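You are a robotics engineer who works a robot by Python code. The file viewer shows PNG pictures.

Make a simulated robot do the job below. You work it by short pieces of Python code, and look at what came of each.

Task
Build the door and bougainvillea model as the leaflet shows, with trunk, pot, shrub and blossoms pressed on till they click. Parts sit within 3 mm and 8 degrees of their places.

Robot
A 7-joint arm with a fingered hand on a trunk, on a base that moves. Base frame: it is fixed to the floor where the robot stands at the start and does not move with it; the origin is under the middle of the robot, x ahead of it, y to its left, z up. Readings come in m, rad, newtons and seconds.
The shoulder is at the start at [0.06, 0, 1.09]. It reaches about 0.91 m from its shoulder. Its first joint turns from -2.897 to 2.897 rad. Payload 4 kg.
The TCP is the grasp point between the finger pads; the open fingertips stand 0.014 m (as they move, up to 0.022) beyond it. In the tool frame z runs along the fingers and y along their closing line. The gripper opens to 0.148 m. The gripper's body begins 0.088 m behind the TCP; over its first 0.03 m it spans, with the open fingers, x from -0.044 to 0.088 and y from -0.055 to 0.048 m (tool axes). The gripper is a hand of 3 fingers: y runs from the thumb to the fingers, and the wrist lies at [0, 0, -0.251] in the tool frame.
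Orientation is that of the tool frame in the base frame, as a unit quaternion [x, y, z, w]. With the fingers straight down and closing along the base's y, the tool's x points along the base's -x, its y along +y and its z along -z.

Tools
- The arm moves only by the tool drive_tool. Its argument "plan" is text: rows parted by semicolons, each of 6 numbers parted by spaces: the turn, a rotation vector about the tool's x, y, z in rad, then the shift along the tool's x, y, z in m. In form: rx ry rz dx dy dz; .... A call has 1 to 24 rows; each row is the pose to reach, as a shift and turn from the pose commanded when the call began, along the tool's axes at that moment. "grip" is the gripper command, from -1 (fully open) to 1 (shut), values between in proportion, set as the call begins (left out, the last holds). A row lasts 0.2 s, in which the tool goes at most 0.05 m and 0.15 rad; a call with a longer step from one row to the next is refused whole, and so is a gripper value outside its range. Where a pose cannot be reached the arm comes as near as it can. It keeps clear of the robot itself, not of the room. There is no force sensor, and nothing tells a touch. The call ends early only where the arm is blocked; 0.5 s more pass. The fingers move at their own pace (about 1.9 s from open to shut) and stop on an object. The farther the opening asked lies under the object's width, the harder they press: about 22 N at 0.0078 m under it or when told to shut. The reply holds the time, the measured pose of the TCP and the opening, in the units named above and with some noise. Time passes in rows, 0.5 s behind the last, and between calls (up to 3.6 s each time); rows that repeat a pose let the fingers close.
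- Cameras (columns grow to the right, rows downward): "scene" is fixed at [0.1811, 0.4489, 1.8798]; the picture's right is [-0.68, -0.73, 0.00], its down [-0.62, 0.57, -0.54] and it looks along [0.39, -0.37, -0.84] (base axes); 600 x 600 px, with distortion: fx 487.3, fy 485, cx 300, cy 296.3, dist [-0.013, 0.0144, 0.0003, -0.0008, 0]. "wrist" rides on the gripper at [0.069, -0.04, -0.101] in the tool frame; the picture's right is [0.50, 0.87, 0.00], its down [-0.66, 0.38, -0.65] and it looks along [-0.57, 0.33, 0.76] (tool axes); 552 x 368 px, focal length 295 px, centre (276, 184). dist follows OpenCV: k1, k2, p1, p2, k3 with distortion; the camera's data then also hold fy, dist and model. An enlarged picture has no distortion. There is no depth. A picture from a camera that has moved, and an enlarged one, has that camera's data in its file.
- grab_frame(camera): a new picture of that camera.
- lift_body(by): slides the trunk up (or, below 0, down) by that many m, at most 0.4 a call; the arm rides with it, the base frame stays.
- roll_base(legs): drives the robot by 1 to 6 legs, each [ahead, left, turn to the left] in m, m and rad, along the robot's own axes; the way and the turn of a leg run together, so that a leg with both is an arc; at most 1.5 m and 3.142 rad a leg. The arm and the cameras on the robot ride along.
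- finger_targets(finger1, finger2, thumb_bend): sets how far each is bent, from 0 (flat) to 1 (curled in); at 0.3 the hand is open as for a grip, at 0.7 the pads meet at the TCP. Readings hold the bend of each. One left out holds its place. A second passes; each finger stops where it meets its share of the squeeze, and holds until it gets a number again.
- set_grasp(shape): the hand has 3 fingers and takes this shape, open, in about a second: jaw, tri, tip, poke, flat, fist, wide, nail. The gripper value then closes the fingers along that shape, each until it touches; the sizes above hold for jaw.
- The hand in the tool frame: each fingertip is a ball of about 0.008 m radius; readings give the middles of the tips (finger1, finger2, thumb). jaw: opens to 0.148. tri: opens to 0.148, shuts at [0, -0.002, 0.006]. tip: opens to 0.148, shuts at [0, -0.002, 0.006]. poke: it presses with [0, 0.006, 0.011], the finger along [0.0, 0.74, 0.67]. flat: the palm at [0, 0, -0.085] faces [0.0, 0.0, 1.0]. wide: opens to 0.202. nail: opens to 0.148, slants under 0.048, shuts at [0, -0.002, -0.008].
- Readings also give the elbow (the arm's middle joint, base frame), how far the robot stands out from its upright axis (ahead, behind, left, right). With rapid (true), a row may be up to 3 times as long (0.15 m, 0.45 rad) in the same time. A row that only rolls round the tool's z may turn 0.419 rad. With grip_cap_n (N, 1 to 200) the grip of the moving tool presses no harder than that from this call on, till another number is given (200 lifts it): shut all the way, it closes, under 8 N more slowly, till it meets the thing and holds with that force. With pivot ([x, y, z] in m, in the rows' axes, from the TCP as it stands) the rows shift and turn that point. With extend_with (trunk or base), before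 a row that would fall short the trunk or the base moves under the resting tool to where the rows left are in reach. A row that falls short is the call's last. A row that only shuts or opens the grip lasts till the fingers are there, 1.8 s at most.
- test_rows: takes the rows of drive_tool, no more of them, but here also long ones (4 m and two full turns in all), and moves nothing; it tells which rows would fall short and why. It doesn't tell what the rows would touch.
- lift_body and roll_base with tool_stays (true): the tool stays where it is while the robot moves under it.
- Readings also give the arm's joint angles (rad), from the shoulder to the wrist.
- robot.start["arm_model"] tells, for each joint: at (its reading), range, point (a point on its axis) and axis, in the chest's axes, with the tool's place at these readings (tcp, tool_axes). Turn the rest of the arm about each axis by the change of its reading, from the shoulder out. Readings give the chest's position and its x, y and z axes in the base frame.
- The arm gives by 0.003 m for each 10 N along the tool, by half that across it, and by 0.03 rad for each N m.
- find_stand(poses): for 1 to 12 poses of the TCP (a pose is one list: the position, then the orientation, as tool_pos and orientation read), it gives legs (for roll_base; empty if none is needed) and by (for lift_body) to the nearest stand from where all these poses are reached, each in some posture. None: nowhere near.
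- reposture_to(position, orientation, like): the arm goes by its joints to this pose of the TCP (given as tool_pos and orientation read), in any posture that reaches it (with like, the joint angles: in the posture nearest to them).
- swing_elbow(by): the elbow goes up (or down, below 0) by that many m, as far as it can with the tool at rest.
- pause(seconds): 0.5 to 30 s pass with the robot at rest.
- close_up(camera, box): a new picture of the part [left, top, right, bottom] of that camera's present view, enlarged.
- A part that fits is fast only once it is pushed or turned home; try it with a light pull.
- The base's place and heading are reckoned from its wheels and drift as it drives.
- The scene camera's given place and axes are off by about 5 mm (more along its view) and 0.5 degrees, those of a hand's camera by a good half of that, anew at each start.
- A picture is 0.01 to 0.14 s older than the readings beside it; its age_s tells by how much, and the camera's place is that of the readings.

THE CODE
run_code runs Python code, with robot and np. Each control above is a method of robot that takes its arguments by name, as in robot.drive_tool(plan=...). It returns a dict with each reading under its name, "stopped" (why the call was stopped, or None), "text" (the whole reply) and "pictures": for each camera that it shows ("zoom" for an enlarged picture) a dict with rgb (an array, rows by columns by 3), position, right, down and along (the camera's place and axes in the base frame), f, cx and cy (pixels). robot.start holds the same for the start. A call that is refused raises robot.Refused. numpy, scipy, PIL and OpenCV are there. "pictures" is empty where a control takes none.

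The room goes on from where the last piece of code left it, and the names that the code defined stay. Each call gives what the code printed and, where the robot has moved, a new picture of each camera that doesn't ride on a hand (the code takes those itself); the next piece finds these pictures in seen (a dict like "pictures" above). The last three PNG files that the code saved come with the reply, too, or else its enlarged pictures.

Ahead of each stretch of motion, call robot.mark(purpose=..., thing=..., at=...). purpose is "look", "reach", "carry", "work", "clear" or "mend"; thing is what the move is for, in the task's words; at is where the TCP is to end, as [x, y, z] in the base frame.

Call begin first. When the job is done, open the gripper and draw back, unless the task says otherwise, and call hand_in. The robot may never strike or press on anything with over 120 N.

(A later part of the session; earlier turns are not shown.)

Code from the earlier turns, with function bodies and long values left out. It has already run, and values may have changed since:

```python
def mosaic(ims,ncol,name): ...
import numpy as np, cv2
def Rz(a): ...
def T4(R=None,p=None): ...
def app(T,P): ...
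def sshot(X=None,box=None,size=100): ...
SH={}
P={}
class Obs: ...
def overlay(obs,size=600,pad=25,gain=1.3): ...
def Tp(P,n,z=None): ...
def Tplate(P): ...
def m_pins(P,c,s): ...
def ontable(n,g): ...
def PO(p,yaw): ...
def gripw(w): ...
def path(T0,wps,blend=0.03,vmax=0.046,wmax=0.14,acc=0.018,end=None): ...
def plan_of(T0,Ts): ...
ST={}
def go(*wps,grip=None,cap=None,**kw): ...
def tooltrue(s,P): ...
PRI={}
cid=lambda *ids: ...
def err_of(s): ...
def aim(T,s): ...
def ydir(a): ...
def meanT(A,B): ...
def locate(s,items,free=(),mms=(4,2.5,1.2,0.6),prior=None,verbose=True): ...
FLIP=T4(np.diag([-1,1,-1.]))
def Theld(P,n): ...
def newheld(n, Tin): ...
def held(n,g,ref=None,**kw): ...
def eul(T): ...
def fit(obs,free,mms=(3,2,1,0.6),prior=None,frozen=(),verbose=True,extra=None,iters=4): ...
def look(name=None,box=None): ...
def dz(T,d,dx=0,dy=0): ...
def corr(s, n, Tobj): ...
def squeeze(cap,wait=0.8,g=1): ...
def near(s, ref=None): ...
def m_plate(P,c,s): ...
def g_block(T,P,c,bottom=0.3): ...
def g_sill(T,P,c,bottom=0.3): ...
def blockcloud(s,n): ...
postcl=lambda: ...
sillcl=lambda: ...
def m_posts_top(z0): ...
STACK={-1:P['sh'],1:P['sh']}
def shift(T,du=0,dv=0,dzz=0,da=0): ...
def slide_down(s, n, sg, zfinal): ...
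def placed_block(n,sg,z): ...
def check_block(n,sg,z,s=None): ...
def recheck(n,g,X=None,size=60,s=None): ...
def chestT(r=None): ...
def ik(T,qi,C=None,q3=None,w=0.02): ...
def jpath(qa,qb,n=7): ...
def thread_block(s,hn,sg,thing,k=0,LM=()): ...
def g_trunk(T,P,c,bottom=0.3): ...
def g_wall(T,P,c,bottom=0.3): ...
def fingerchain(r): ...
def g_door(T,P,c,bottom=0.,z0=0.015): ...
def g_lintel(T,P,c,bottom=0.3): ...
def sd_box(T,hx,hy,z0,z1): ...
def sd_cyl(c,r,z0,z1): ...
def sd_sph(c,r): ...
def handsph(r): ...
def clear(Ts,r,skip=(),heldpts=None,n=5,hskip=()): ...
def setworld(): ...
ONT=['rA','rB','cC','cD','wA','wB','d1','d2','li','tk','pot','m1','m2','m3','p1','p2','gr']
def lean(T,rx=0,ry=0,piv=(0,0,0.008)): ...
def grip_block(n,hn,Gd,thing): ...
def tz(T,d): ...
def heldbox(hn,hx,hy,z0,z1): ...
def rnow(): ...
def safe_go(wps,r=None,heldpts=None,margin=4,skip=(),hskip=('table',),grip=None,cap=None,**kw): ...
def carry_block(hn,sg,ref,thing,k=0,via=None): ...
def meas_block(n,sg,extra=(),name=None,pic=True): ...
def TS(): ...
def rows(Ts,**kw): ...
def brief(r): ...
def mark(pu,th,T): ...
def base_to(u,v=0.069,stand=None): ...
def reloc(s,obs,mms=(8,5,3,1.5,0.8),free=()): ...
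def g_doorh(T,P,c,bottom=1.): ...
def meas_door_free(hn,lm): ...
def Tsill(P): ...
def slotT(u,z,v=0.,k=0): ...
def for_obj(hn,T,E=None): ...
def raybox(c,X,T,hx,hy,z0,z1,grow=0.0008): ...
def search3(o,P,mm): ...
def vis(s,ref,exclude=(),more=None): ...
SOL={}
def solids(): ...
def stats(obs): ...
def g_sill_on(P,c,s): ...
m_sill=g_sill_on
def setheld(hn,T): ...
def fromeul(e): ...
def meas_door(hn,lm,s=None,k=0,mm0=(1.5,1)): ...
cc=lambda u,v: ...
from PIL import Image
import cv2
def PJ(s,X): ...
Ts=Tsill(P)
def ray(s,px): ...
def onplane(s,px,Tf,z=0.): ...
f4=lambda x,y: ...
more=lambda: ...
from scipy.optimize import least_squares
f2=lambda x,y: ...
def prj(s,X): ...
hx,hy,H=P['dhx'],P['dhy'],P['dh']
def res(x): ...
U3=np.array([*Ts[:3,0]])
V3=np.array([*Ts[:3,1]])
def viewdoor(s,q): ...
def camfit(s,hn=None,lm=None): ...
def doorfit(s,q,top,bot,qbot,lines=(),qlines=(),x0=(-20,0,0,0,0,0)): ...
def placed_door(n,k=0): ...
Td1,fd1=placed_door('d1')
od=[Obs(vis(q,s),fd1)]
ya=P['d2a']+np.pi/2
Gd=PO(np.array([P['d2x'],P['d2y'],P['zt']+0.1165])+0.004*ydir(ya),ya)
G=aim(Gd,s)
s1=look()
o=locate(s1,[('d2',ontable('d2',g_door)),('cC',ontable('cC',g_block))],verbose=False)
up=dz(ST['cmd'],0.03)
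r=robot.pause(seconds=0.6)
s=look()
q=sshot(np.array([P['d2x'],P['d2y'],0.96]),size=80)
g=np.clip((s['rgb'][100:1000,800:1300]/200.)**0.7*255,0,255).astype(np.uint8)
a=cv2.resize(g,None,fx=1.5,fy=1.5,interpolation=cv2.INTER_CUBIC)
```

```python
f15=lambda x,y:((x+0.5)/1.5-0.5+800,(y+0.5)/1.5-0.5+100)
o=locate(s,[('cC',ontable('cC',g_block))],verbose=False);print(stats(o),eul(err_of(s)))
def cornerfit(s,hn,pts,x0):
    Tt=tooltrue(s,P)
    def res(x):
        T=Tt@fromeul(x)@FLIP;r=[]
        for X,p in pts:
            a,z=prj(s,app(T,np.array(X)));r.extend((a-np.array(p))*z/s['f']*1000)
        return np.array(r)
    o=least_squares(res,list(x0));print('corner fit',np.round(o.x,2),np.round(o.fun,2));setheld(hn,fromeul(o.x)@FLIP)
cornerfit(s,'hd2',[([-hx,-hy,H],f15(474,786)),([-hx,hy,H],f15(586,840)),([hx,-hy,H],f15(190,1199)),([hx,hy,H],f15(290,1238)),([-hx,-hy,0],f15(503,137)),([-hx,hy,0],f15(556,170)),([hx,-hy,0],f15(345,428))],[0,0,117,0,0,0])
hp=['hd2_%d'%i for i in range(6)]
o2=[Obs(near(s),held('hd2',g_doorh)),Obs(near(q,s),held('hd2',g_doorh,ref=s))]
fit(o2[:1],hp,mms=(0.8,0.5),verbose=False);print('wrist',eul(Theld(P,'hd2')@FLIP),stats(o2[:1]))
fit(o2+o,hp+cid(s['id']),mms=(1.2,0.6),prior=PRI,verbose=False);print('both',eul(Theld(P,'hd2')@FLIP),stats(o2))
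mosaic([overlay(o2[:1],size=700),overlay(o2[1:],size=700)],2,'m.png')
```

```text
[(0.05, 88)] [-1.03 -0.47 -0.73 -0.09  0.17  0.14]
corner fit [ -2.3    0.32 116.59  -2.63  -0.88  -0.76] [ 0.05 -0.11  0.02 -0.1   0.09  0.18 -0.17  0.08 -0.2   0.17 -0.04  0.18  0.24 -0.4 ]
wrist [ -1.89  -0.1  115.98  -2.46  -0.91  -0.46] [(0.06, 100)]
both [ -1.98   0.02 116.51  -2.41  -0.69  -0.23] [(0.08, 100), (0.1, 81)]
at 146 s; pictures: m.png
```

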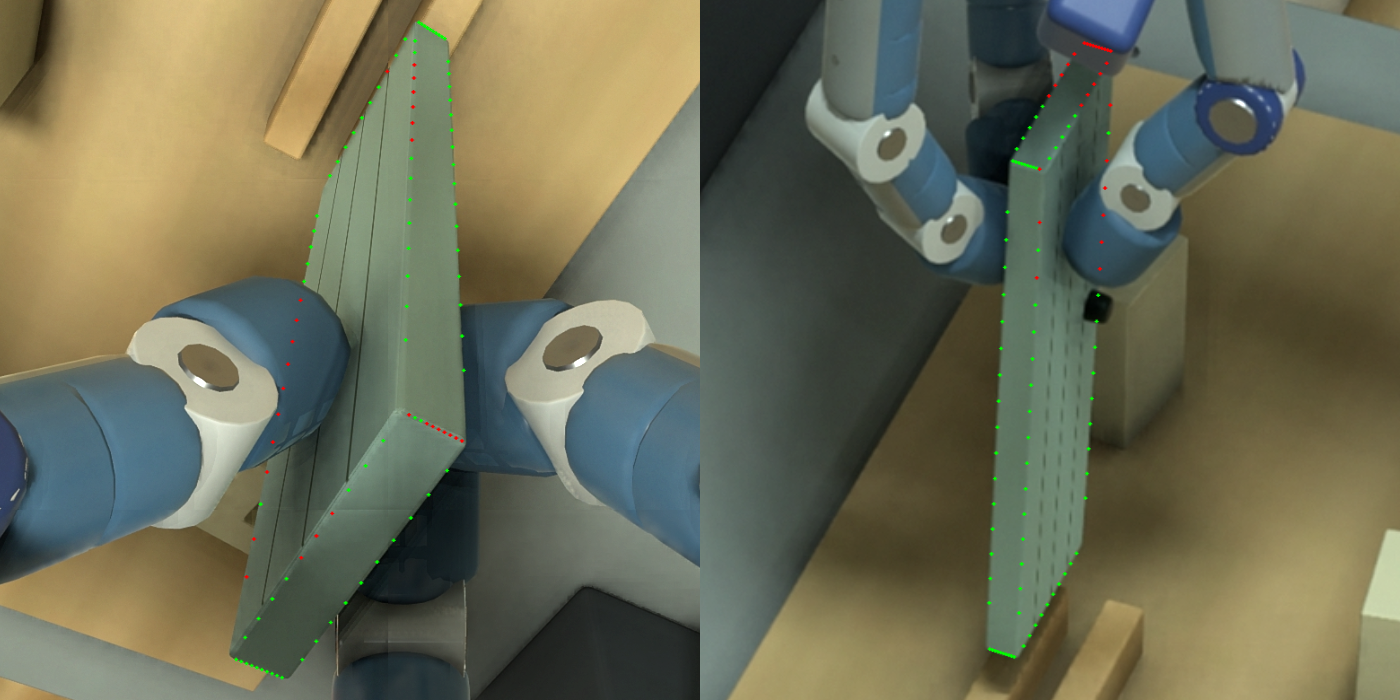

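```python
K1=T4(Rz(np.pi))
def plT(u,v,z,yaw):
    p=app(Tplate(P),np.array([u,v,0]));p[2]=z;return PO(p,yaw)
yV=P['pla']+np.pi/2
E0=err_of(s)
Tg=Ts@fromeul([16,-24,6,0,0,0])@K1;c=for_obj('hd2',Tg)
a=ST['cmd'].copy()
w1=PO(a[:3,3]+np.array([-0.02,0.0,0.035]),yV+0.25)
wps=[w1,plT(0.17,0.03,1.085,yV+1.45),plT(0.075,-0.055,1.09,yV+2.55),shift(c,0,-0.016,0.04),c]
Tsx=path(a,wps,blend=0.04,end=0.006);hb=heldbox('hd2',0.02,0.004,0,0.136)
print(len(Tsx),clear([a]+Tsx,rnow(),heldpts=hb,hskip=('table',),n=6))
k=int(np.ceil(len(Tsx)/24));print(robot.test_rows(plan=plan_of(a,Tsx[::-1][::k][::-1]))['text'])
```

```text
26 [(5.6, 'door1', 'thd', np.float64(1.0)), (6.0, 'sill', 'held', np.float64(1.0)), (9.2, 'stackR', 'held', np.float64(1.0)), (16.2, 'postR', 'thd', np.float64(0.88)), (18.8, 'd2stand', 'held', np.float64(0.0)), (22.5, 'plate', 'held', np.float64(1.0))]
every row is in reach
fingertips at the last pose, as now bent (base frame): [[0.633, -0.115, 1.02], [0.628, -0.104, 1.019], [0.648, -0.1, 1.019]]
at 146 s; pictures: scene
```

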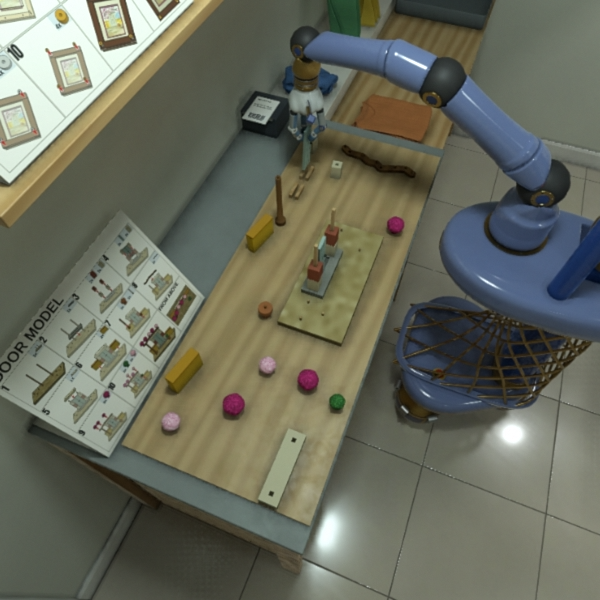

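```python
Tg=Ts@fromeul([19,-26,7,0,0,0])@K1;c=for_obj('hd2',Tg)
wps=[w1,plT(0.17,0.03,1.085,yV+1.45),plT(0.075,-0.055,1.09,yV+2.55),shift(c,0,-0.016,0.04),c]
mark('carry','door',c)
safe_go(wps,heldpts=hb,blend=0.04,end=0.006,wmax=0.148);print(ST['r']['fingertips'])
s=look();q=sshot(slotT(0.01,0.06)[:3,3],size=90)
Image.fromarray(s['rgb']).resize((1104,736)).save('c.png');Image.fromarray(q['rgb']).save('b.png')
```

```text
clear [(7.0, 'sill', 'held', 1.0), (8.7, 'door1', 'thd', 1.0), (9.3, 'stackR', 'held', 1.0), (16.7, 'postR', 'thd', 0.89)]
t 151.1 pos [0.6315, -0.1132, 1.0321] w 0.0097 q [-0.428, 0.372, 0.222, 1.66, -0.131, 1.094, -2.429] chest z 1.0903 stopped None
t 151.7 pos [0.6349, -0.1107, 1.0253] w 0.0097 q [-0.426, 0.386, 0.222, 1.66, -0.134, 1.08, -2.429] chest z 1.0903 stopped None
[[0.0071, 0.0057, 0.0043], [-0.0046, 0.0048, 0.0049], [0.0, -0.0151, 0.0061]]
at 152 s; pictures: scene, c.png, b.png
```

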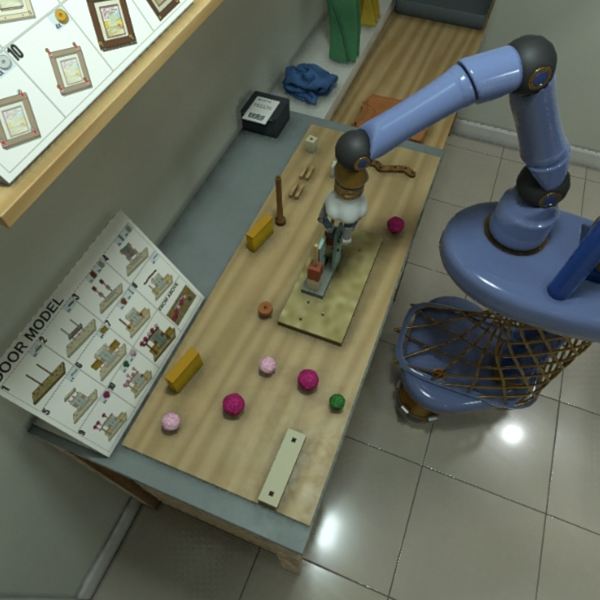

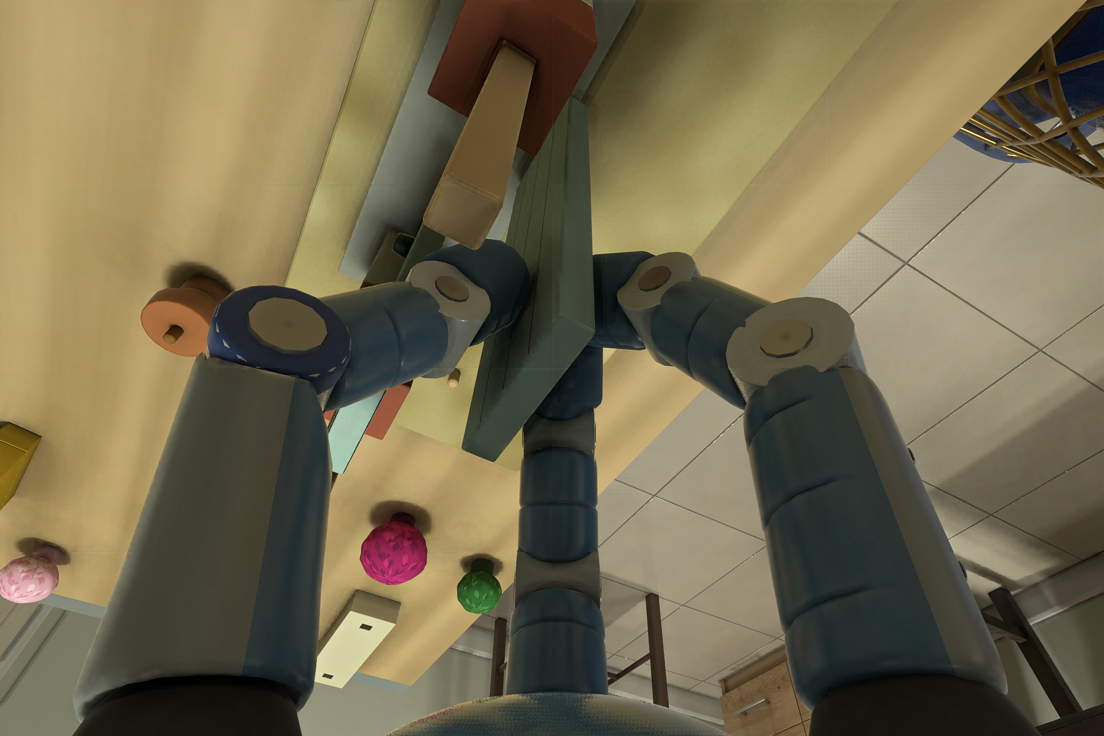

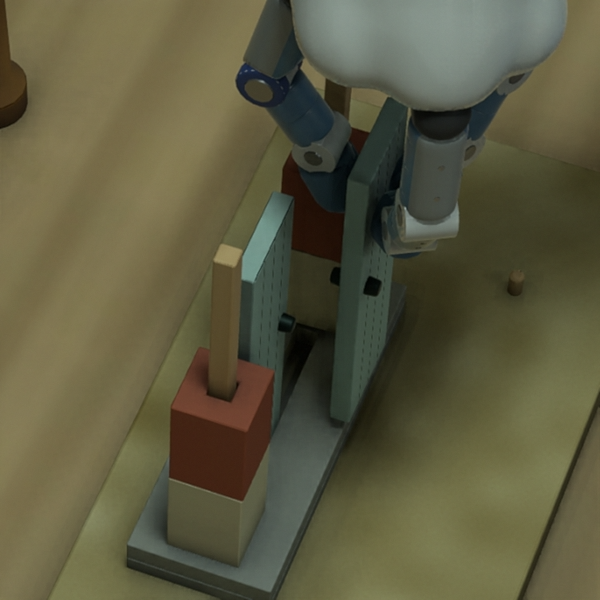

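```python
SH['wleft1']=s
try:
    SOL['door1']=lambda:(Td1(P),P['dhx'],P['dhy'],0,P['dh']);print(len(solids()['door1']))
except Exception as e:
    print('A',e)
    SOL['door1']=(Td1(P),P['dhx'],P['dhy'],0,P['dh']);print(len(solids()['door1']))
LM=[ontable('li',g_lintel)]
s=meas_door('hd2',LM,s=s,k=1,mm0=(1.0,0.6))
```

```text
5
wrist [ 20.32 -26.62   6.03  -0.43  -0.04  -0.81] both [ 20.15 -26.46   6.93  -0.61  -0.03  -0.92] 
  in hand [ -1.44   0.72 116.12  -2.92  -0.48   0.52] err [ 1.75 -0.29  0.46 -0.1  -0.16  0.14] sill [ 0.213  -0.7462 -0.2616] [(0.07, 60), (0.21, 28), (0.27, 5), (0.12, 66), (0.05, 91), (0.13, 87), (0.08, 25), (0.21, 106)]
at 152 s; pictures: m.png
```

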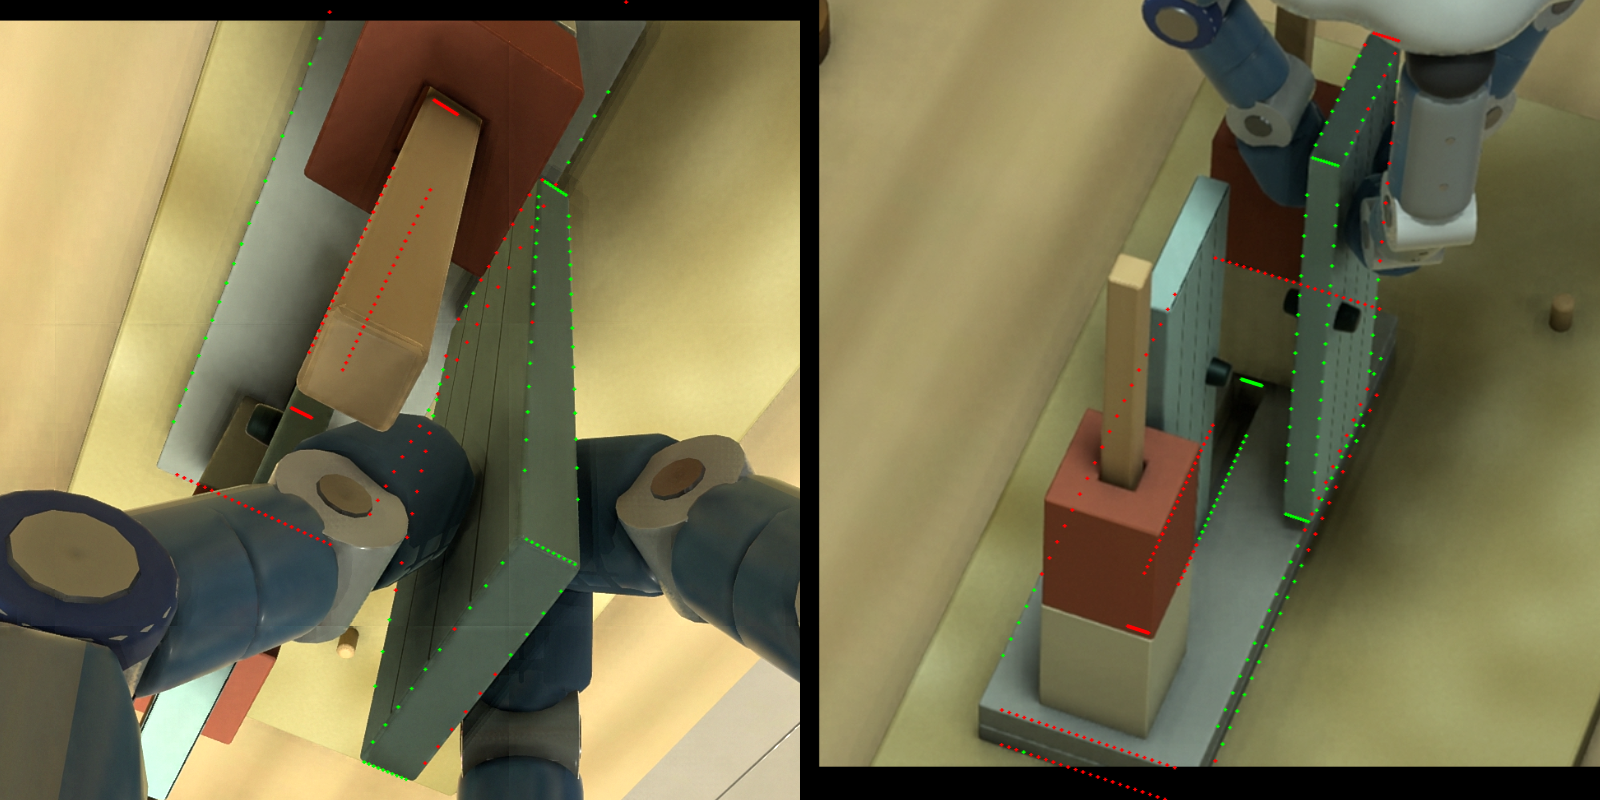

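```python
P.update(ssx=-0.00058,ssy=-0.00059,ssa=-0.0008);print(eul(np.linalg.inv(Ts)@Tsill(P)))
def meas_door2(hn,lm,k=1,mm0=(1.0,0.6)):
    hp=['%s_%d'%(hn,i) for i in range(6)];s=look();q=sshot(slotT(0.01,0.055)[:3,3],size=80)
    more=lambda:{'held':(tooltrue(s,P)@Theld(P,hn),P['dhx'],P['dhy'],0,P['dh'])}
    ol=[Obs(vis(s,s,('postL','postR'),more),m_posts_top((STACK[-1],STACK[1]))),Obs(vis(s,s,('plate',),more),m_plate),Obs(vis(s,s,(),more),m_pins),Obs(vis(s,s,('sill',),more),m_sill)]+[Obs(vis(s,s,(),more),f) for f in lm]
    oh=Obs(vis(s,s),held(hn,g_doorh));oq=Obs(vis(q,s),held(hn,g_doorh,ref=s))
    pr=dict(PRI);pr.update({n:(P[n],0.0004 if i<3 else 0.006) for i,n in enumerate(hp)})
    fit(ol,cid(s['id']),mms=(4,2.5,1.5,0.8),prior=PRI,verbose=False)
    fit([oh],hp,mms=mm0,verbose=False,prior=pr);a=eul(np.linalg.inv(slotT(0,0))@tooltrue(s,P)@Theld(P,hn)@T4(Rz(-k*np.pi)))
    fit(ol+[oh,oq],hp+cid(s['id']),mms=(1.0,0.7,0.5),prior=pr,verbose=False)
    s['off']=np.linalg.inv(slotT(0,0))@tooltrue(s,P)@Theld(P,hn)@T4(Rz(-k*np.pi))
    print('wrist',a,'both',eul(s['off']),'\n  in hand',eul(Theld(P,hn)@FLIP),'err',eul(err_of(s)),stats(ol+[oh,oq]))
    q2=sshot(slotT(0.012,0.0)[:3,3],size=34);s['q2']=q2
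    g=np.clip((q2['rgb'][100:440,200:400]/130.)**0.7*255,0,255).astype(np.uint8);b=cv2.resize(g,None,fx=4,fy=4,interpolation=cv2.INTER_CUBIC);Image.fromarray(b).save('a.png')
    mosaic([overlay([oh,ol[3]],size=700),overlay([oq],size=700)],2,'m.png');return s
T=corr(s,'hd2',Ts@fromeul([20.3,-10,3.5,0,0,0])@K1)
safe_go([T],heldpts=hb,margin=1,acc=0.008,end=0.004)
s=meas_door2('hd2',LM)
```

```text
[0. 0. 0. 0. 0. 0.]
clear [(1.4, 'door1', 'held', 1.0), (3.5, 'sill', 'held', 1.0), (4.0, 'stackR', 'held', 0.67), (14.3, 'postR', 'held', 1.0)]
t 152.8 pos [0.6468, -0.1042, 1.0229] w 0.0097 q [-0.447, 0.417, 0.18, 1.616, -0.124, 1.082, -2.477] chest z 1.0896 stopped None
wrist [ 19.59 -11.2    3.77  -0.08  -0.08   0.19] both [ 19.39 -11.21   3.73  -0.15   0.01   0.32] 
  in hand [ -0.99   0.61 115.97  -2.9   -0.35   0.57] err [ 0.69  0.65  0.31 -0.26 -0.31 -0.23] [(0.04, 72), (0.21, 27), (0.22, 5), (0.09, 51), (0.12, 69), (0.05, 52), (0.13, 87)]
at 153 s; pictures: scene, a.png, m.png
```

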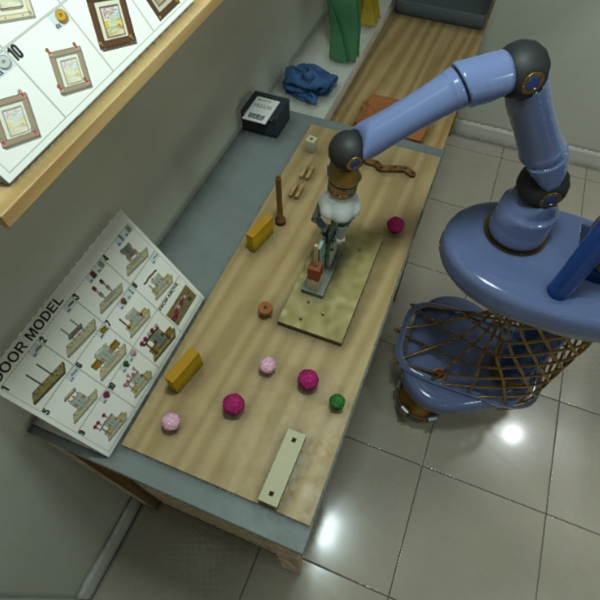

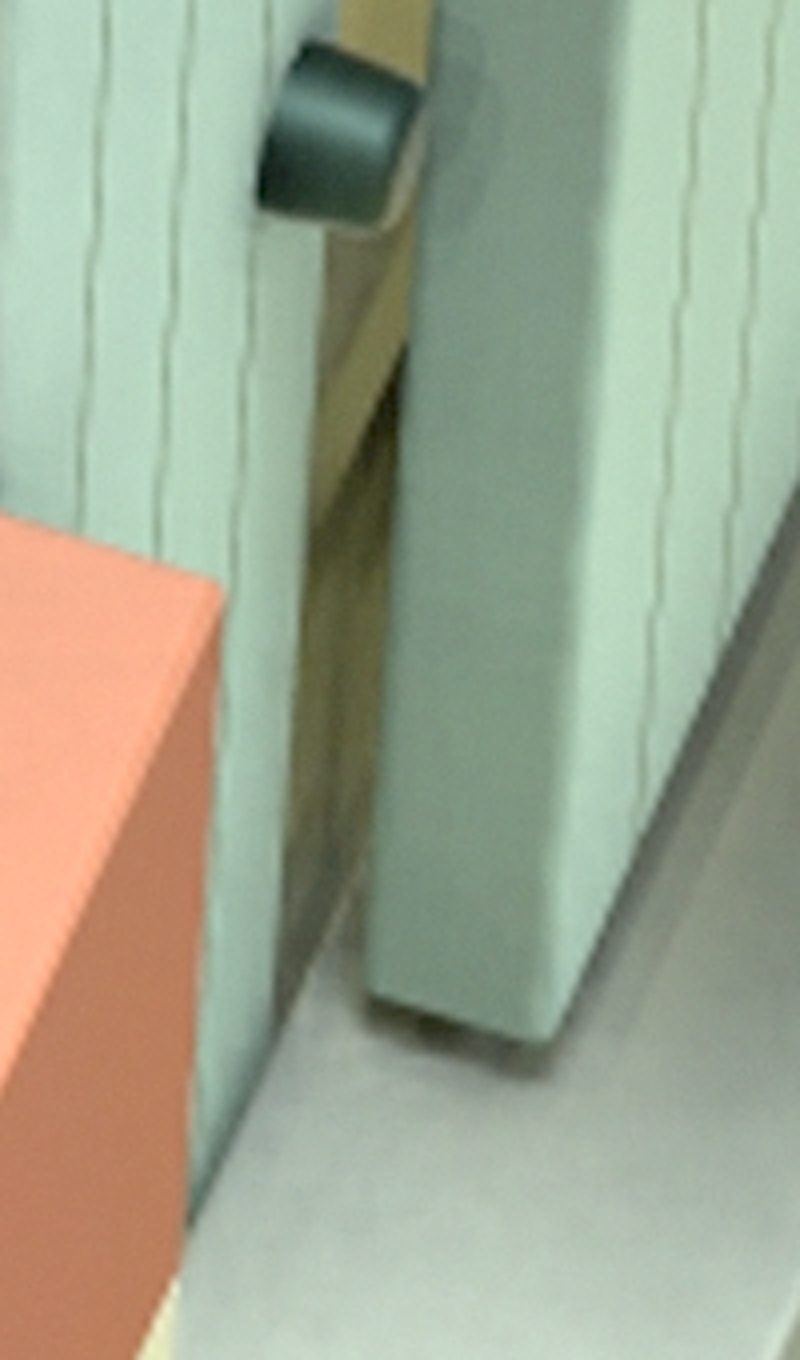

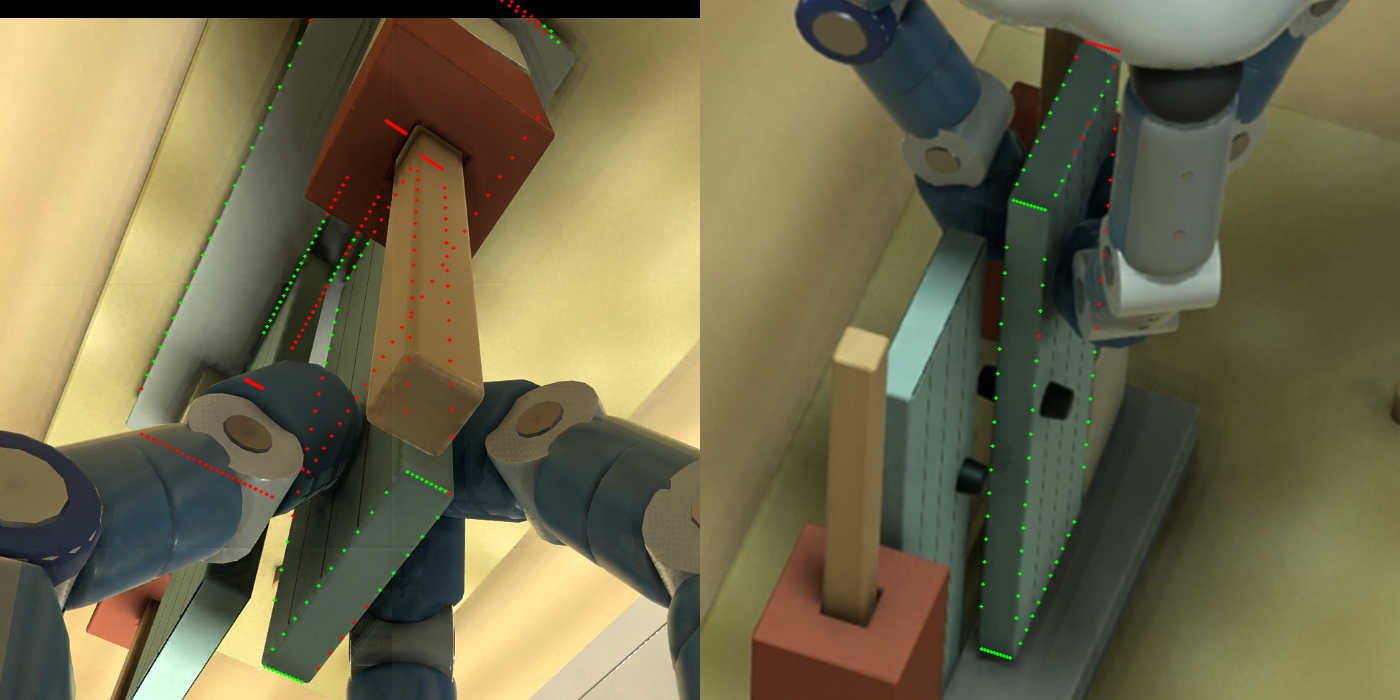

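```python
def check_d1(s,n='d1',f=None,pic=False):
    f=f or fd1;old={k:P[n+'p'+k] for k in 'uvaz'}
    more=lambda:{'held':(tooltrue(s,P)@Theld(P,'hd2'),P['dhx'],P['dhy'],0,P['dh'])}
    q=sshot(slotT(0.0,0.06)[:3,3],size=80)
    o=[Obs(vis(s,s,('door1',),more),f),Obs(vis(q,s,('door1',),more),f)]
    for oo,fr in((o[:1],'uv'),(o[1:],'uv'),(o,'uvz')):
        fit(oo,[n+'p'+k for k in fr],mms=(1.0,0.6),verbose=False);print([round(float(P[n+'p'+k])*1000,2) for k in 'uvaz'],stats(oo))
        if pic and len(oo)==2: mosaic([overlay(o[:1],size=700),overlay(o[1:],size=700)],2,'m.png')
        P.update({n+'p'+k:v for k,v in old.items()})
check_d1(s,pic=True)
```

```text
[-19.59, 0.17, -7.41, 0.0] [(0.1, 55)]
[-20.61, -0.04, -7.41, 0.0] [(0.08, 51)]
[-20.2, 0.06, -7.41, -0.53] [(0.07, 53), (0.06, 50)]
at 153 s; pictures: m.png
```

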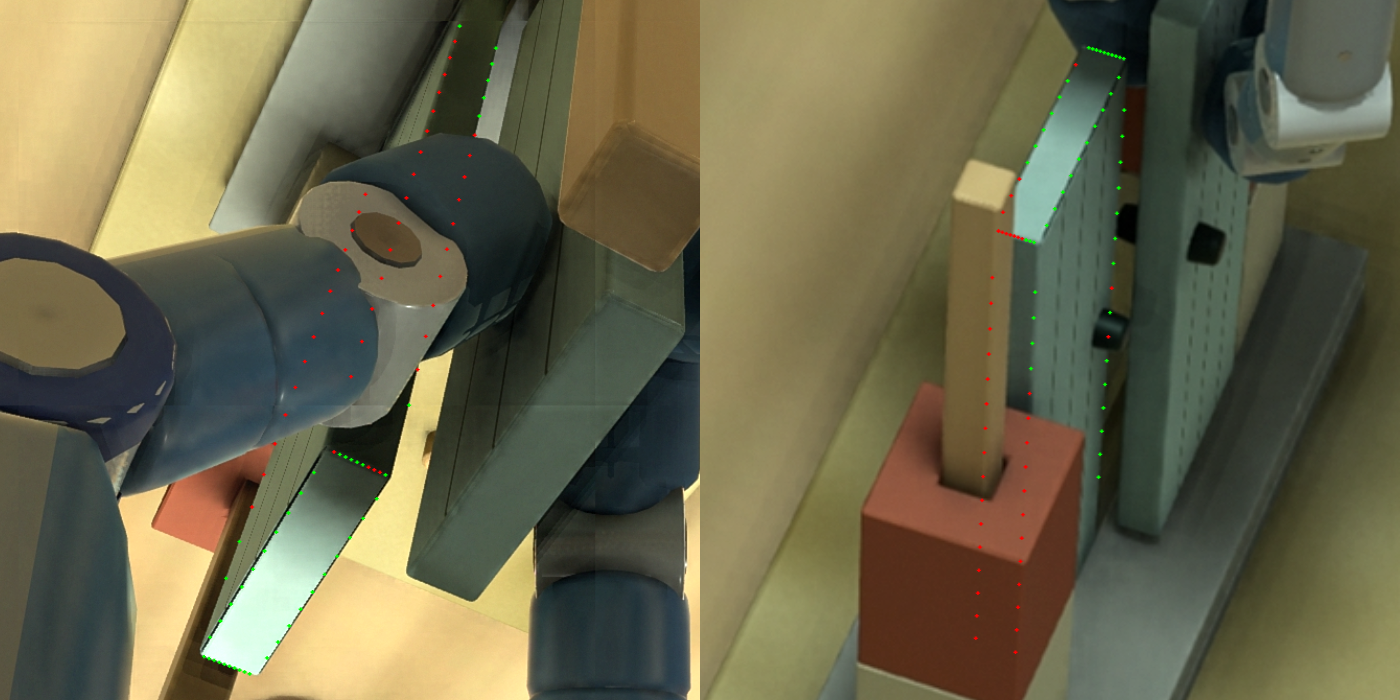

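```python
P.update(d1pu=-0.0203,d1pv=0.0,d1pz=-0.0004)
T1=corr(s,'hd2',Ts@fromeul([21.0,-9,3.0,0,0.4,0])@K1)
T=corr(s,'hd2',Ts@fromeul([20.7,-0.1,2.2,0,0.4,0])@K1)
rows([T1,meanT(T1,T),T])
s=meas_door2('hd2',LM);check_d1(s)
```

```text
t 153.7 pos [0.6578, -0.1013, 1.0208] w 0.0097 q [-0.436, 0.435, 0.176, 1.593, -0.127, 1.079, -2.482] chest z 1.0896 stopped None
wrist [21.84  0.11  1.71  0.24  0.14 -0.42] both [21.4  -0.13  1.74  0.14  0.39 -0.62] 
  in hand [ -1.39   0.89 115.85  -2.98  -0.6    1.07] err [ 1.22  0.87  0.88 -0.05 -0.04 -0.11] [(0.05, 99), (0.08, 28), (0.25, 10), (0.1, 78), (0.08, 56), (0.06, 45), (0.11, 45)]
[-19.8, 0.07, -7.41, -0.4] [(0.03, 34)]
[-20.35, 0.02, -7.41, -0.4] [(0.05, 51)]
[-20.16, 0.03, -7.41, -0.64] [(0.04, 34), (0.07, 52)]
at 154 s; pictures: scene, a.png, m.png
```

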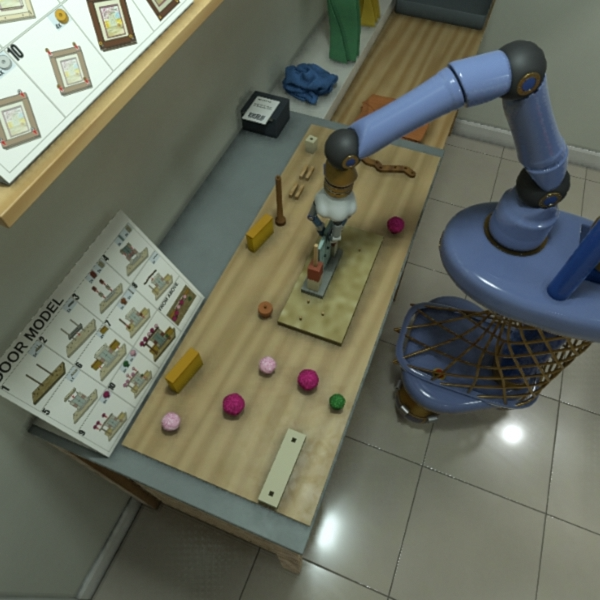

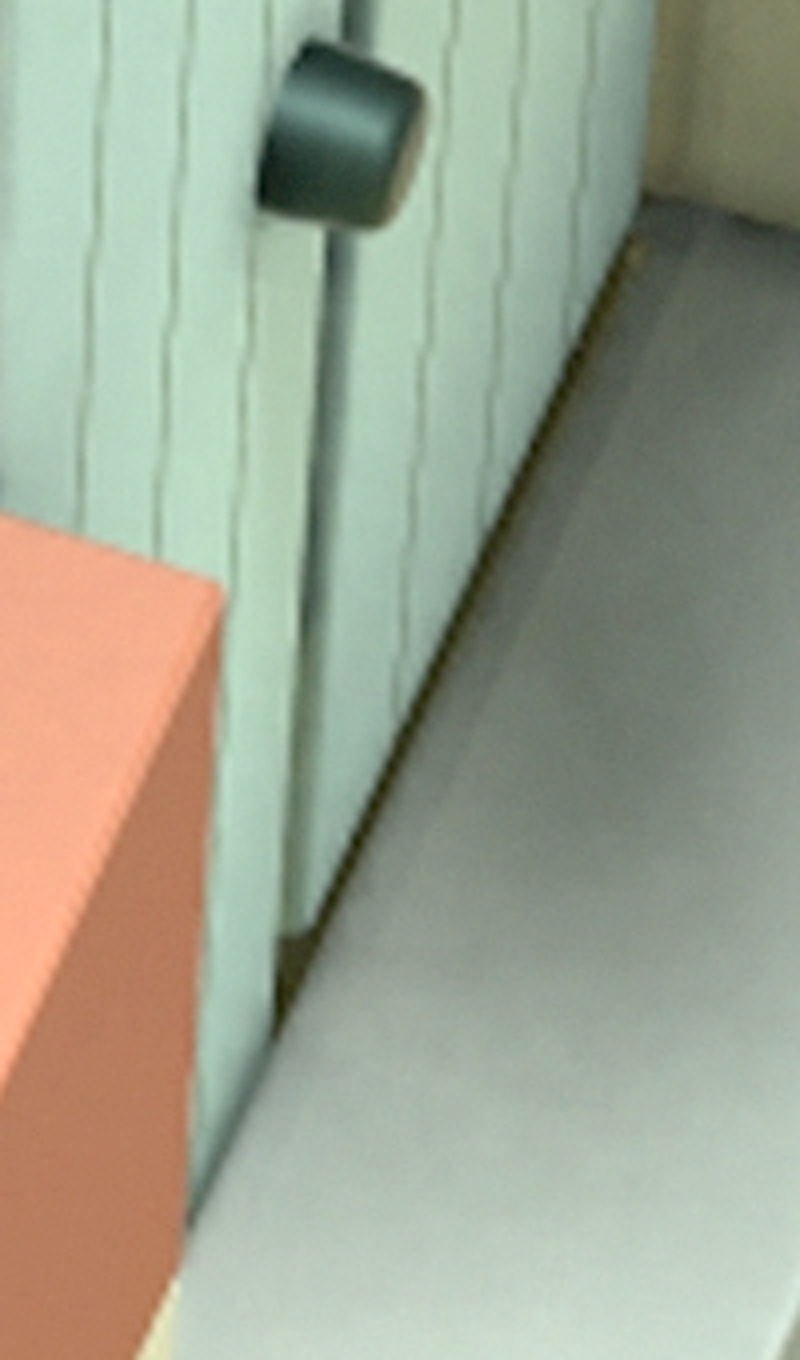

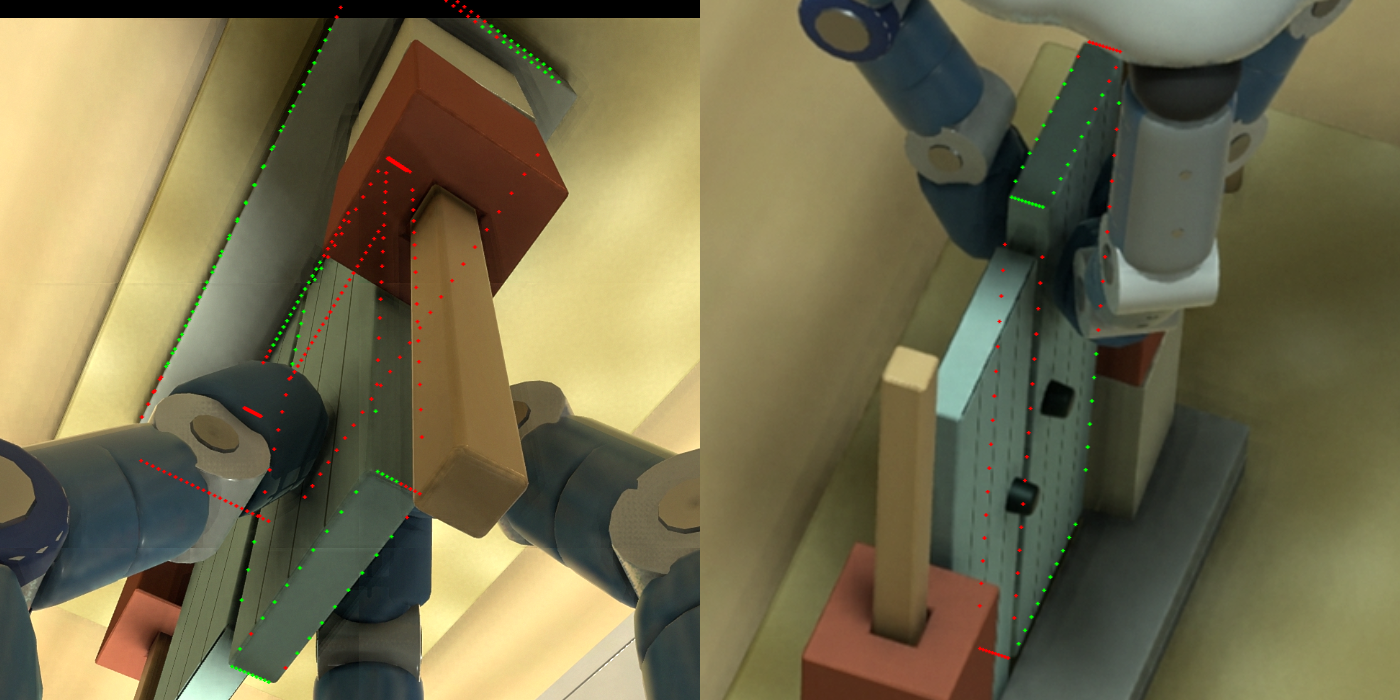

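```python
T=ST['cmd'].copy();T[:3,3]+=-U3*0.0015+V3*0.0002+np.array([0,0,-0.0006])
rows([T])
s=meas_door2('hd2',LM);check_d1(s)
```

```text
t 154.3 pos [0.6572, -0.0983, 1.0196] w 0.0097 q [-0.438, 0.44, 0.176, 1.59, -0.129, 1.079, -2.478] chest z 1.0896 stopped None
wrist [18.77  0.25  0.93  0.12  0.52 -0.7 ] both [19.09  0.5   1.09  0.18  0.44 -0.34] 
  in hand [ -1.54   0.86 115.89  -2.97  -0.66   0.79] err [ 0.58  0.55  0.92 -0.01 -0.04 -0.11] [(0.07, 101), (0.1, 25), (0.22, 10), (0.11, 70), (0.06, 52), (0.07, 50), (0.1, 44)]
[-19.84, 0.06, -7.41, -0.4] [(0.03, 32)]
[-20.45, 0.17, -7.41, -0.4] [(0.12, 49)]
[-20.15, 0.04, -7.41, -0.61] [(0.04, 32), (0.25, 50)]
at 154 s; pictures: scene, a.png, m.png
```

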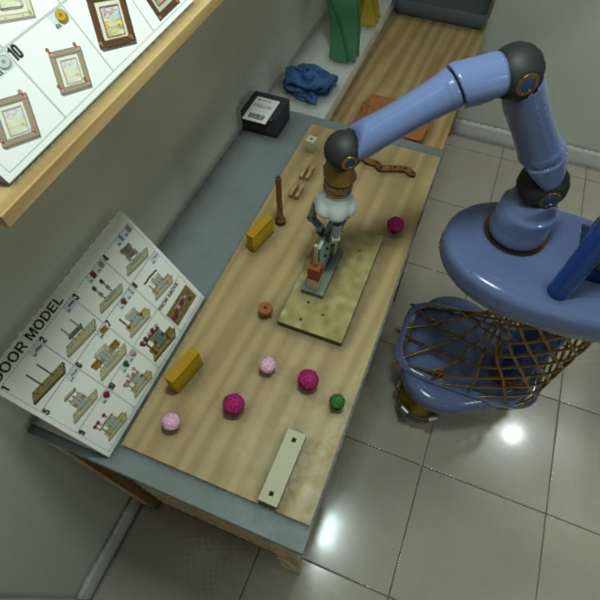

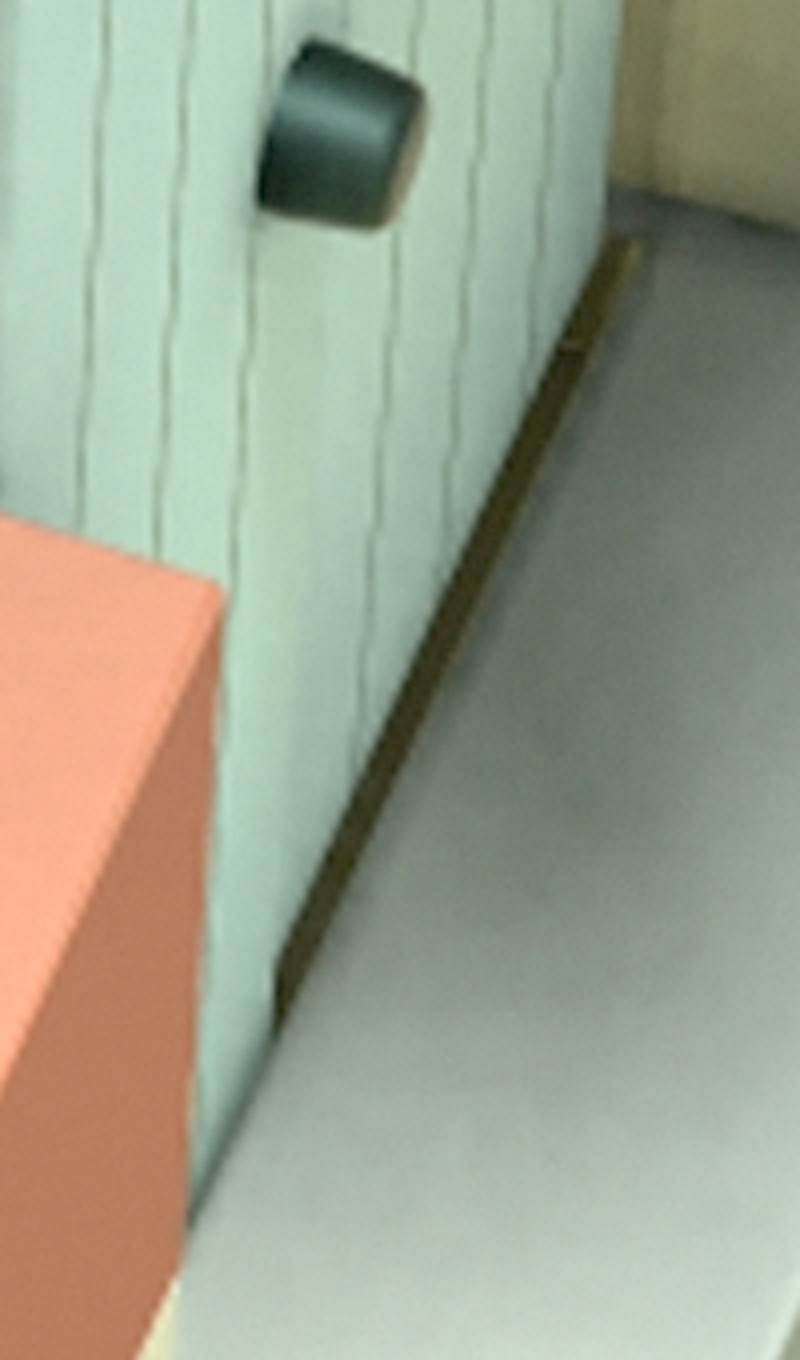

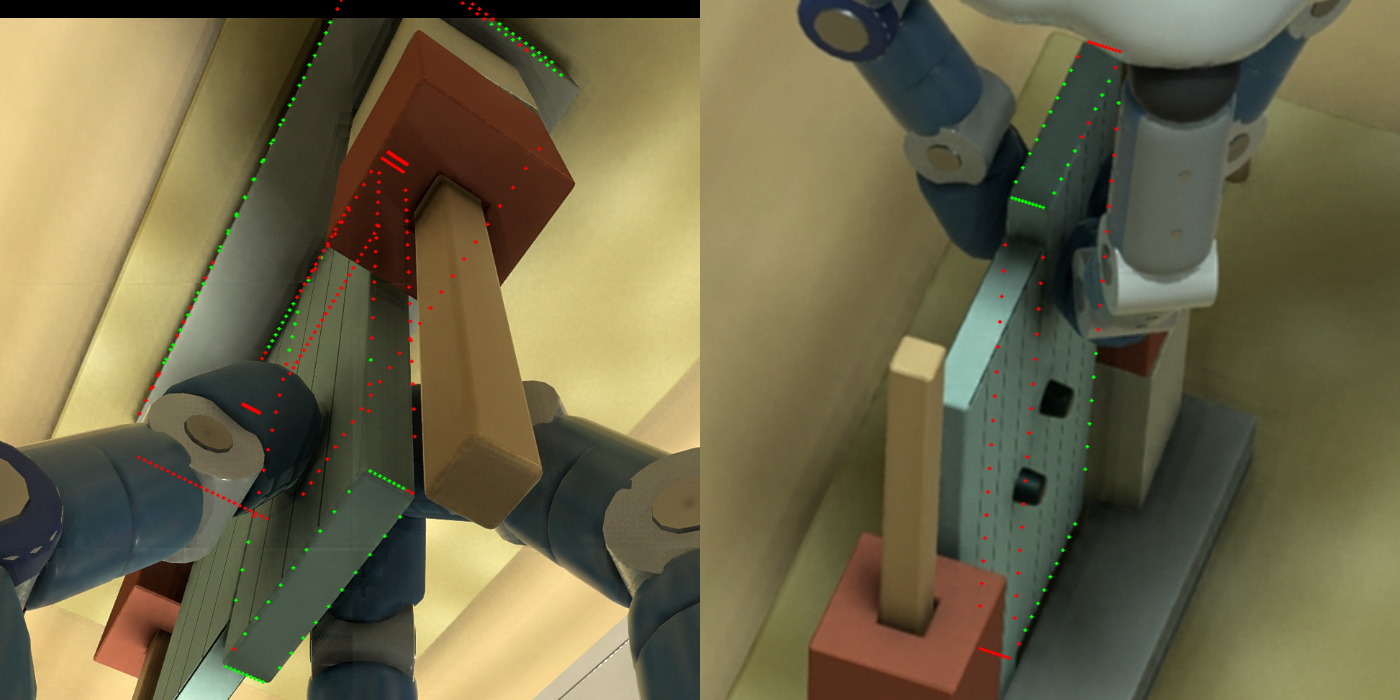

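```python
T=ST['cmd'].copy();T[:3,3]+=U3*0.0002-V3*0.0005+np.array([0,0,-0.0009])
rows([T])
s=meas_door2('hd2',LM)
```

```text
t 155.0 pos [0.657, -0.0993, 1.0199] w 0.0097 q [-0.438, 0.438, 0.176, 1.595, -0.129, 1.073, -2.478] chest z 1.0896 stopped None
wrist [19.95 -0.1   0.42  0.26  0.25 -0.45] both [19.66 -0.16  0.4   0.23  0.38 -0.37] 
  in hand [ -1.25   0.81 115.82  -2.97  -0.56   0.82] err [ 0.73  0.85  0.77  0.03 -0.07 -0.11] [(0.06, 98), (0.08, 25), (0.27, 10), (0.09, 76), (0.09, 55), (0.07, 51), (0.09, 46)]
at 155 s; pictures: scene, a.png, m.png
```

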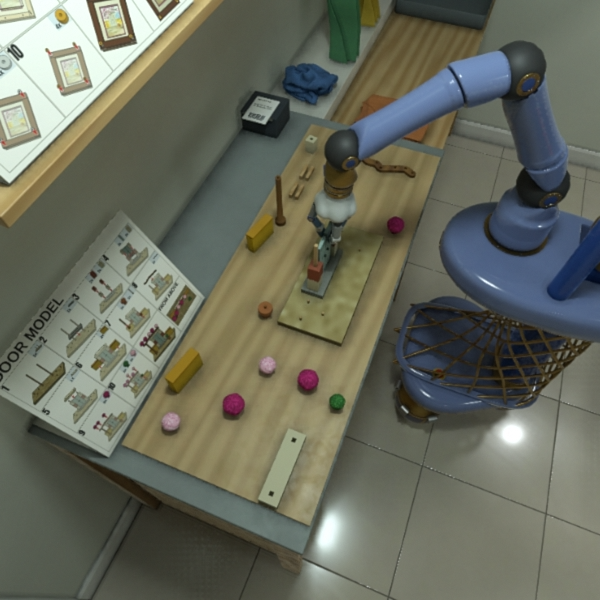

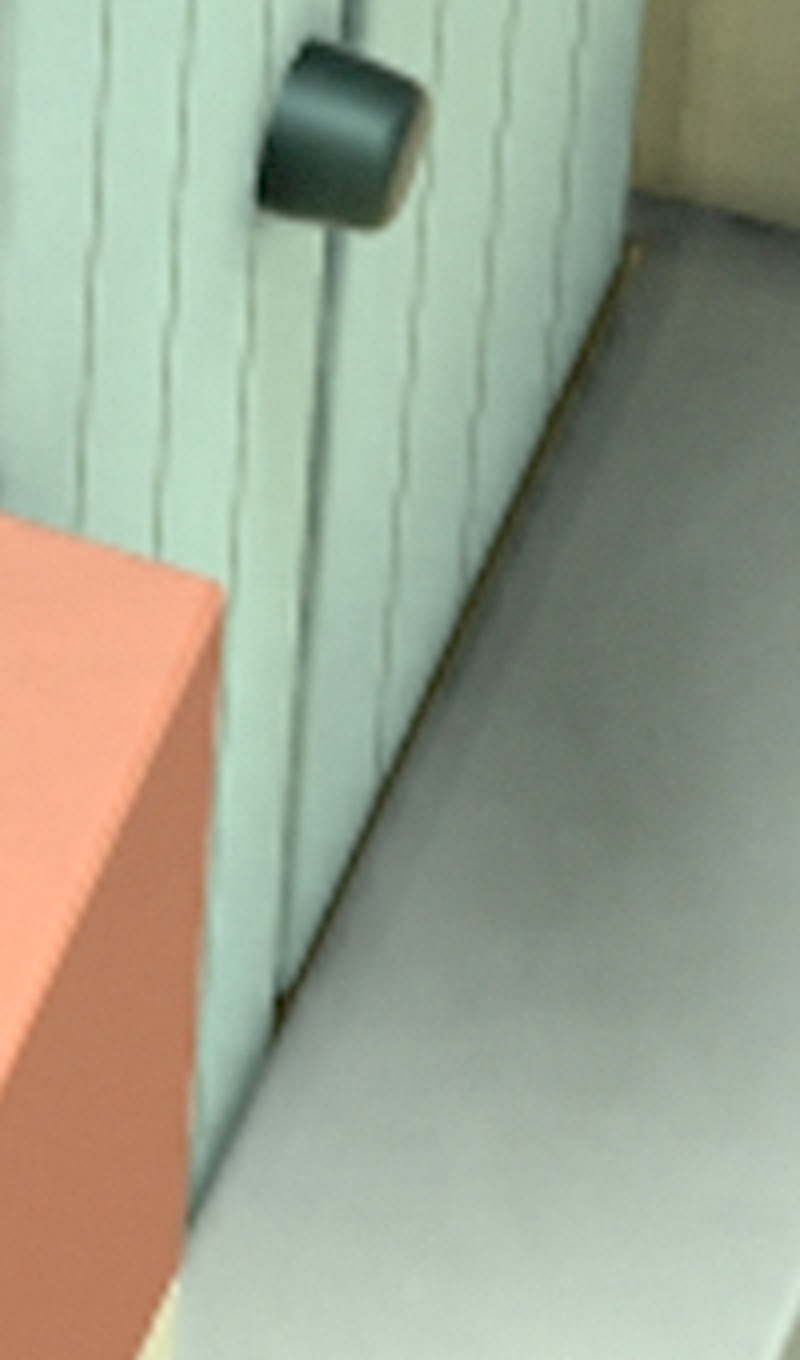

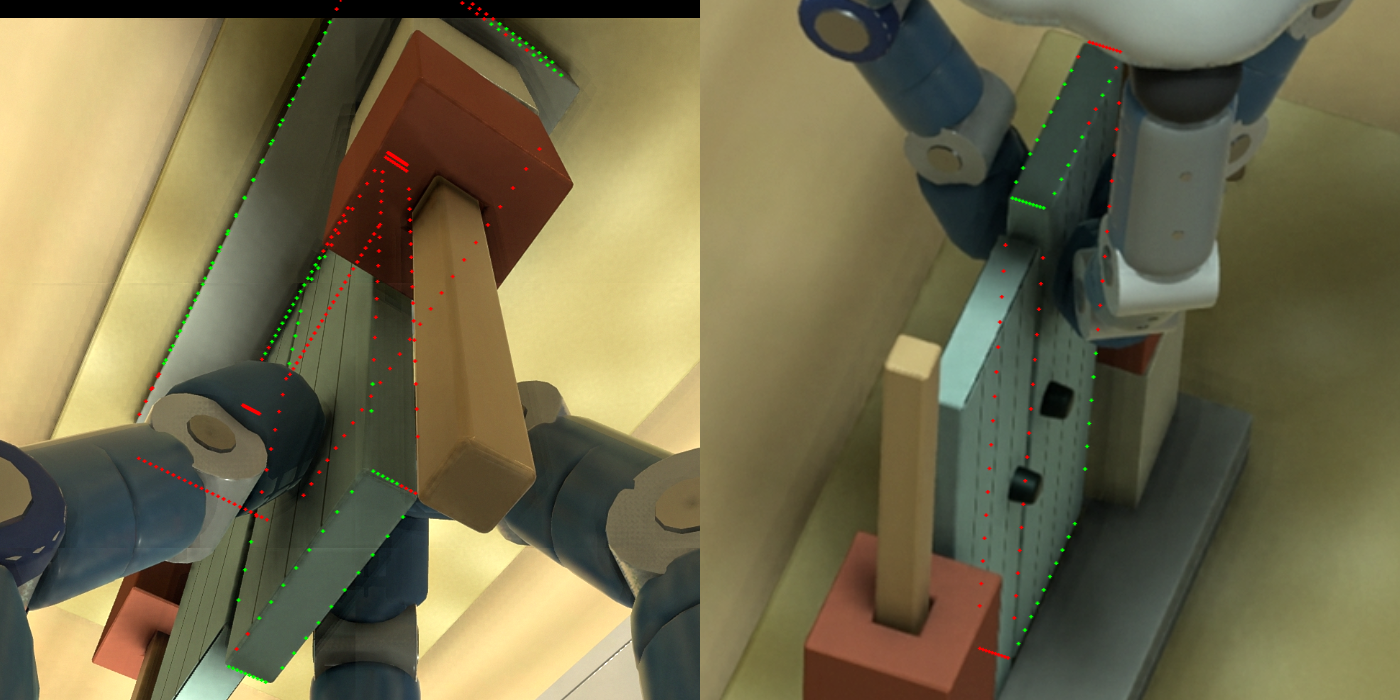

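```python
T=ST['cmd'].copy();T[:3,3]+=V3*0.0001+np.array([0,0,-0.003])
mark('work','door',dz(T,-0.005));rows([meanT(ST['cmd'],T),T])
s=meas_door2('hd2',LM)
```

```text
t 155.7 pos [0.657, -0.0996, 1.017] w 0.0097 q [-0.436, 0.44, 0.176, 1.602, -0.129, 1.065, -2.478] chest z 1.0896 stopped None
wrist [19.59 -0.48 -2.67  0.09  0.69 -0.67] both [20.85  0.18 -2.45  0.31  0.24 -0.21] 
  in hand [ -0.91   0.61 115.74  -2.9   -0.41   0.65] err [ 1.61  0.82  0.72  0.04 -0.09 -0.11] [(0.05, 96), (0.12, 29), (0.22, 10), (0.09, 76), (0.13, 44), (0.09, 46), (0.13, 44)]
at 156 s; pictures: scene, a.png, m.png
```

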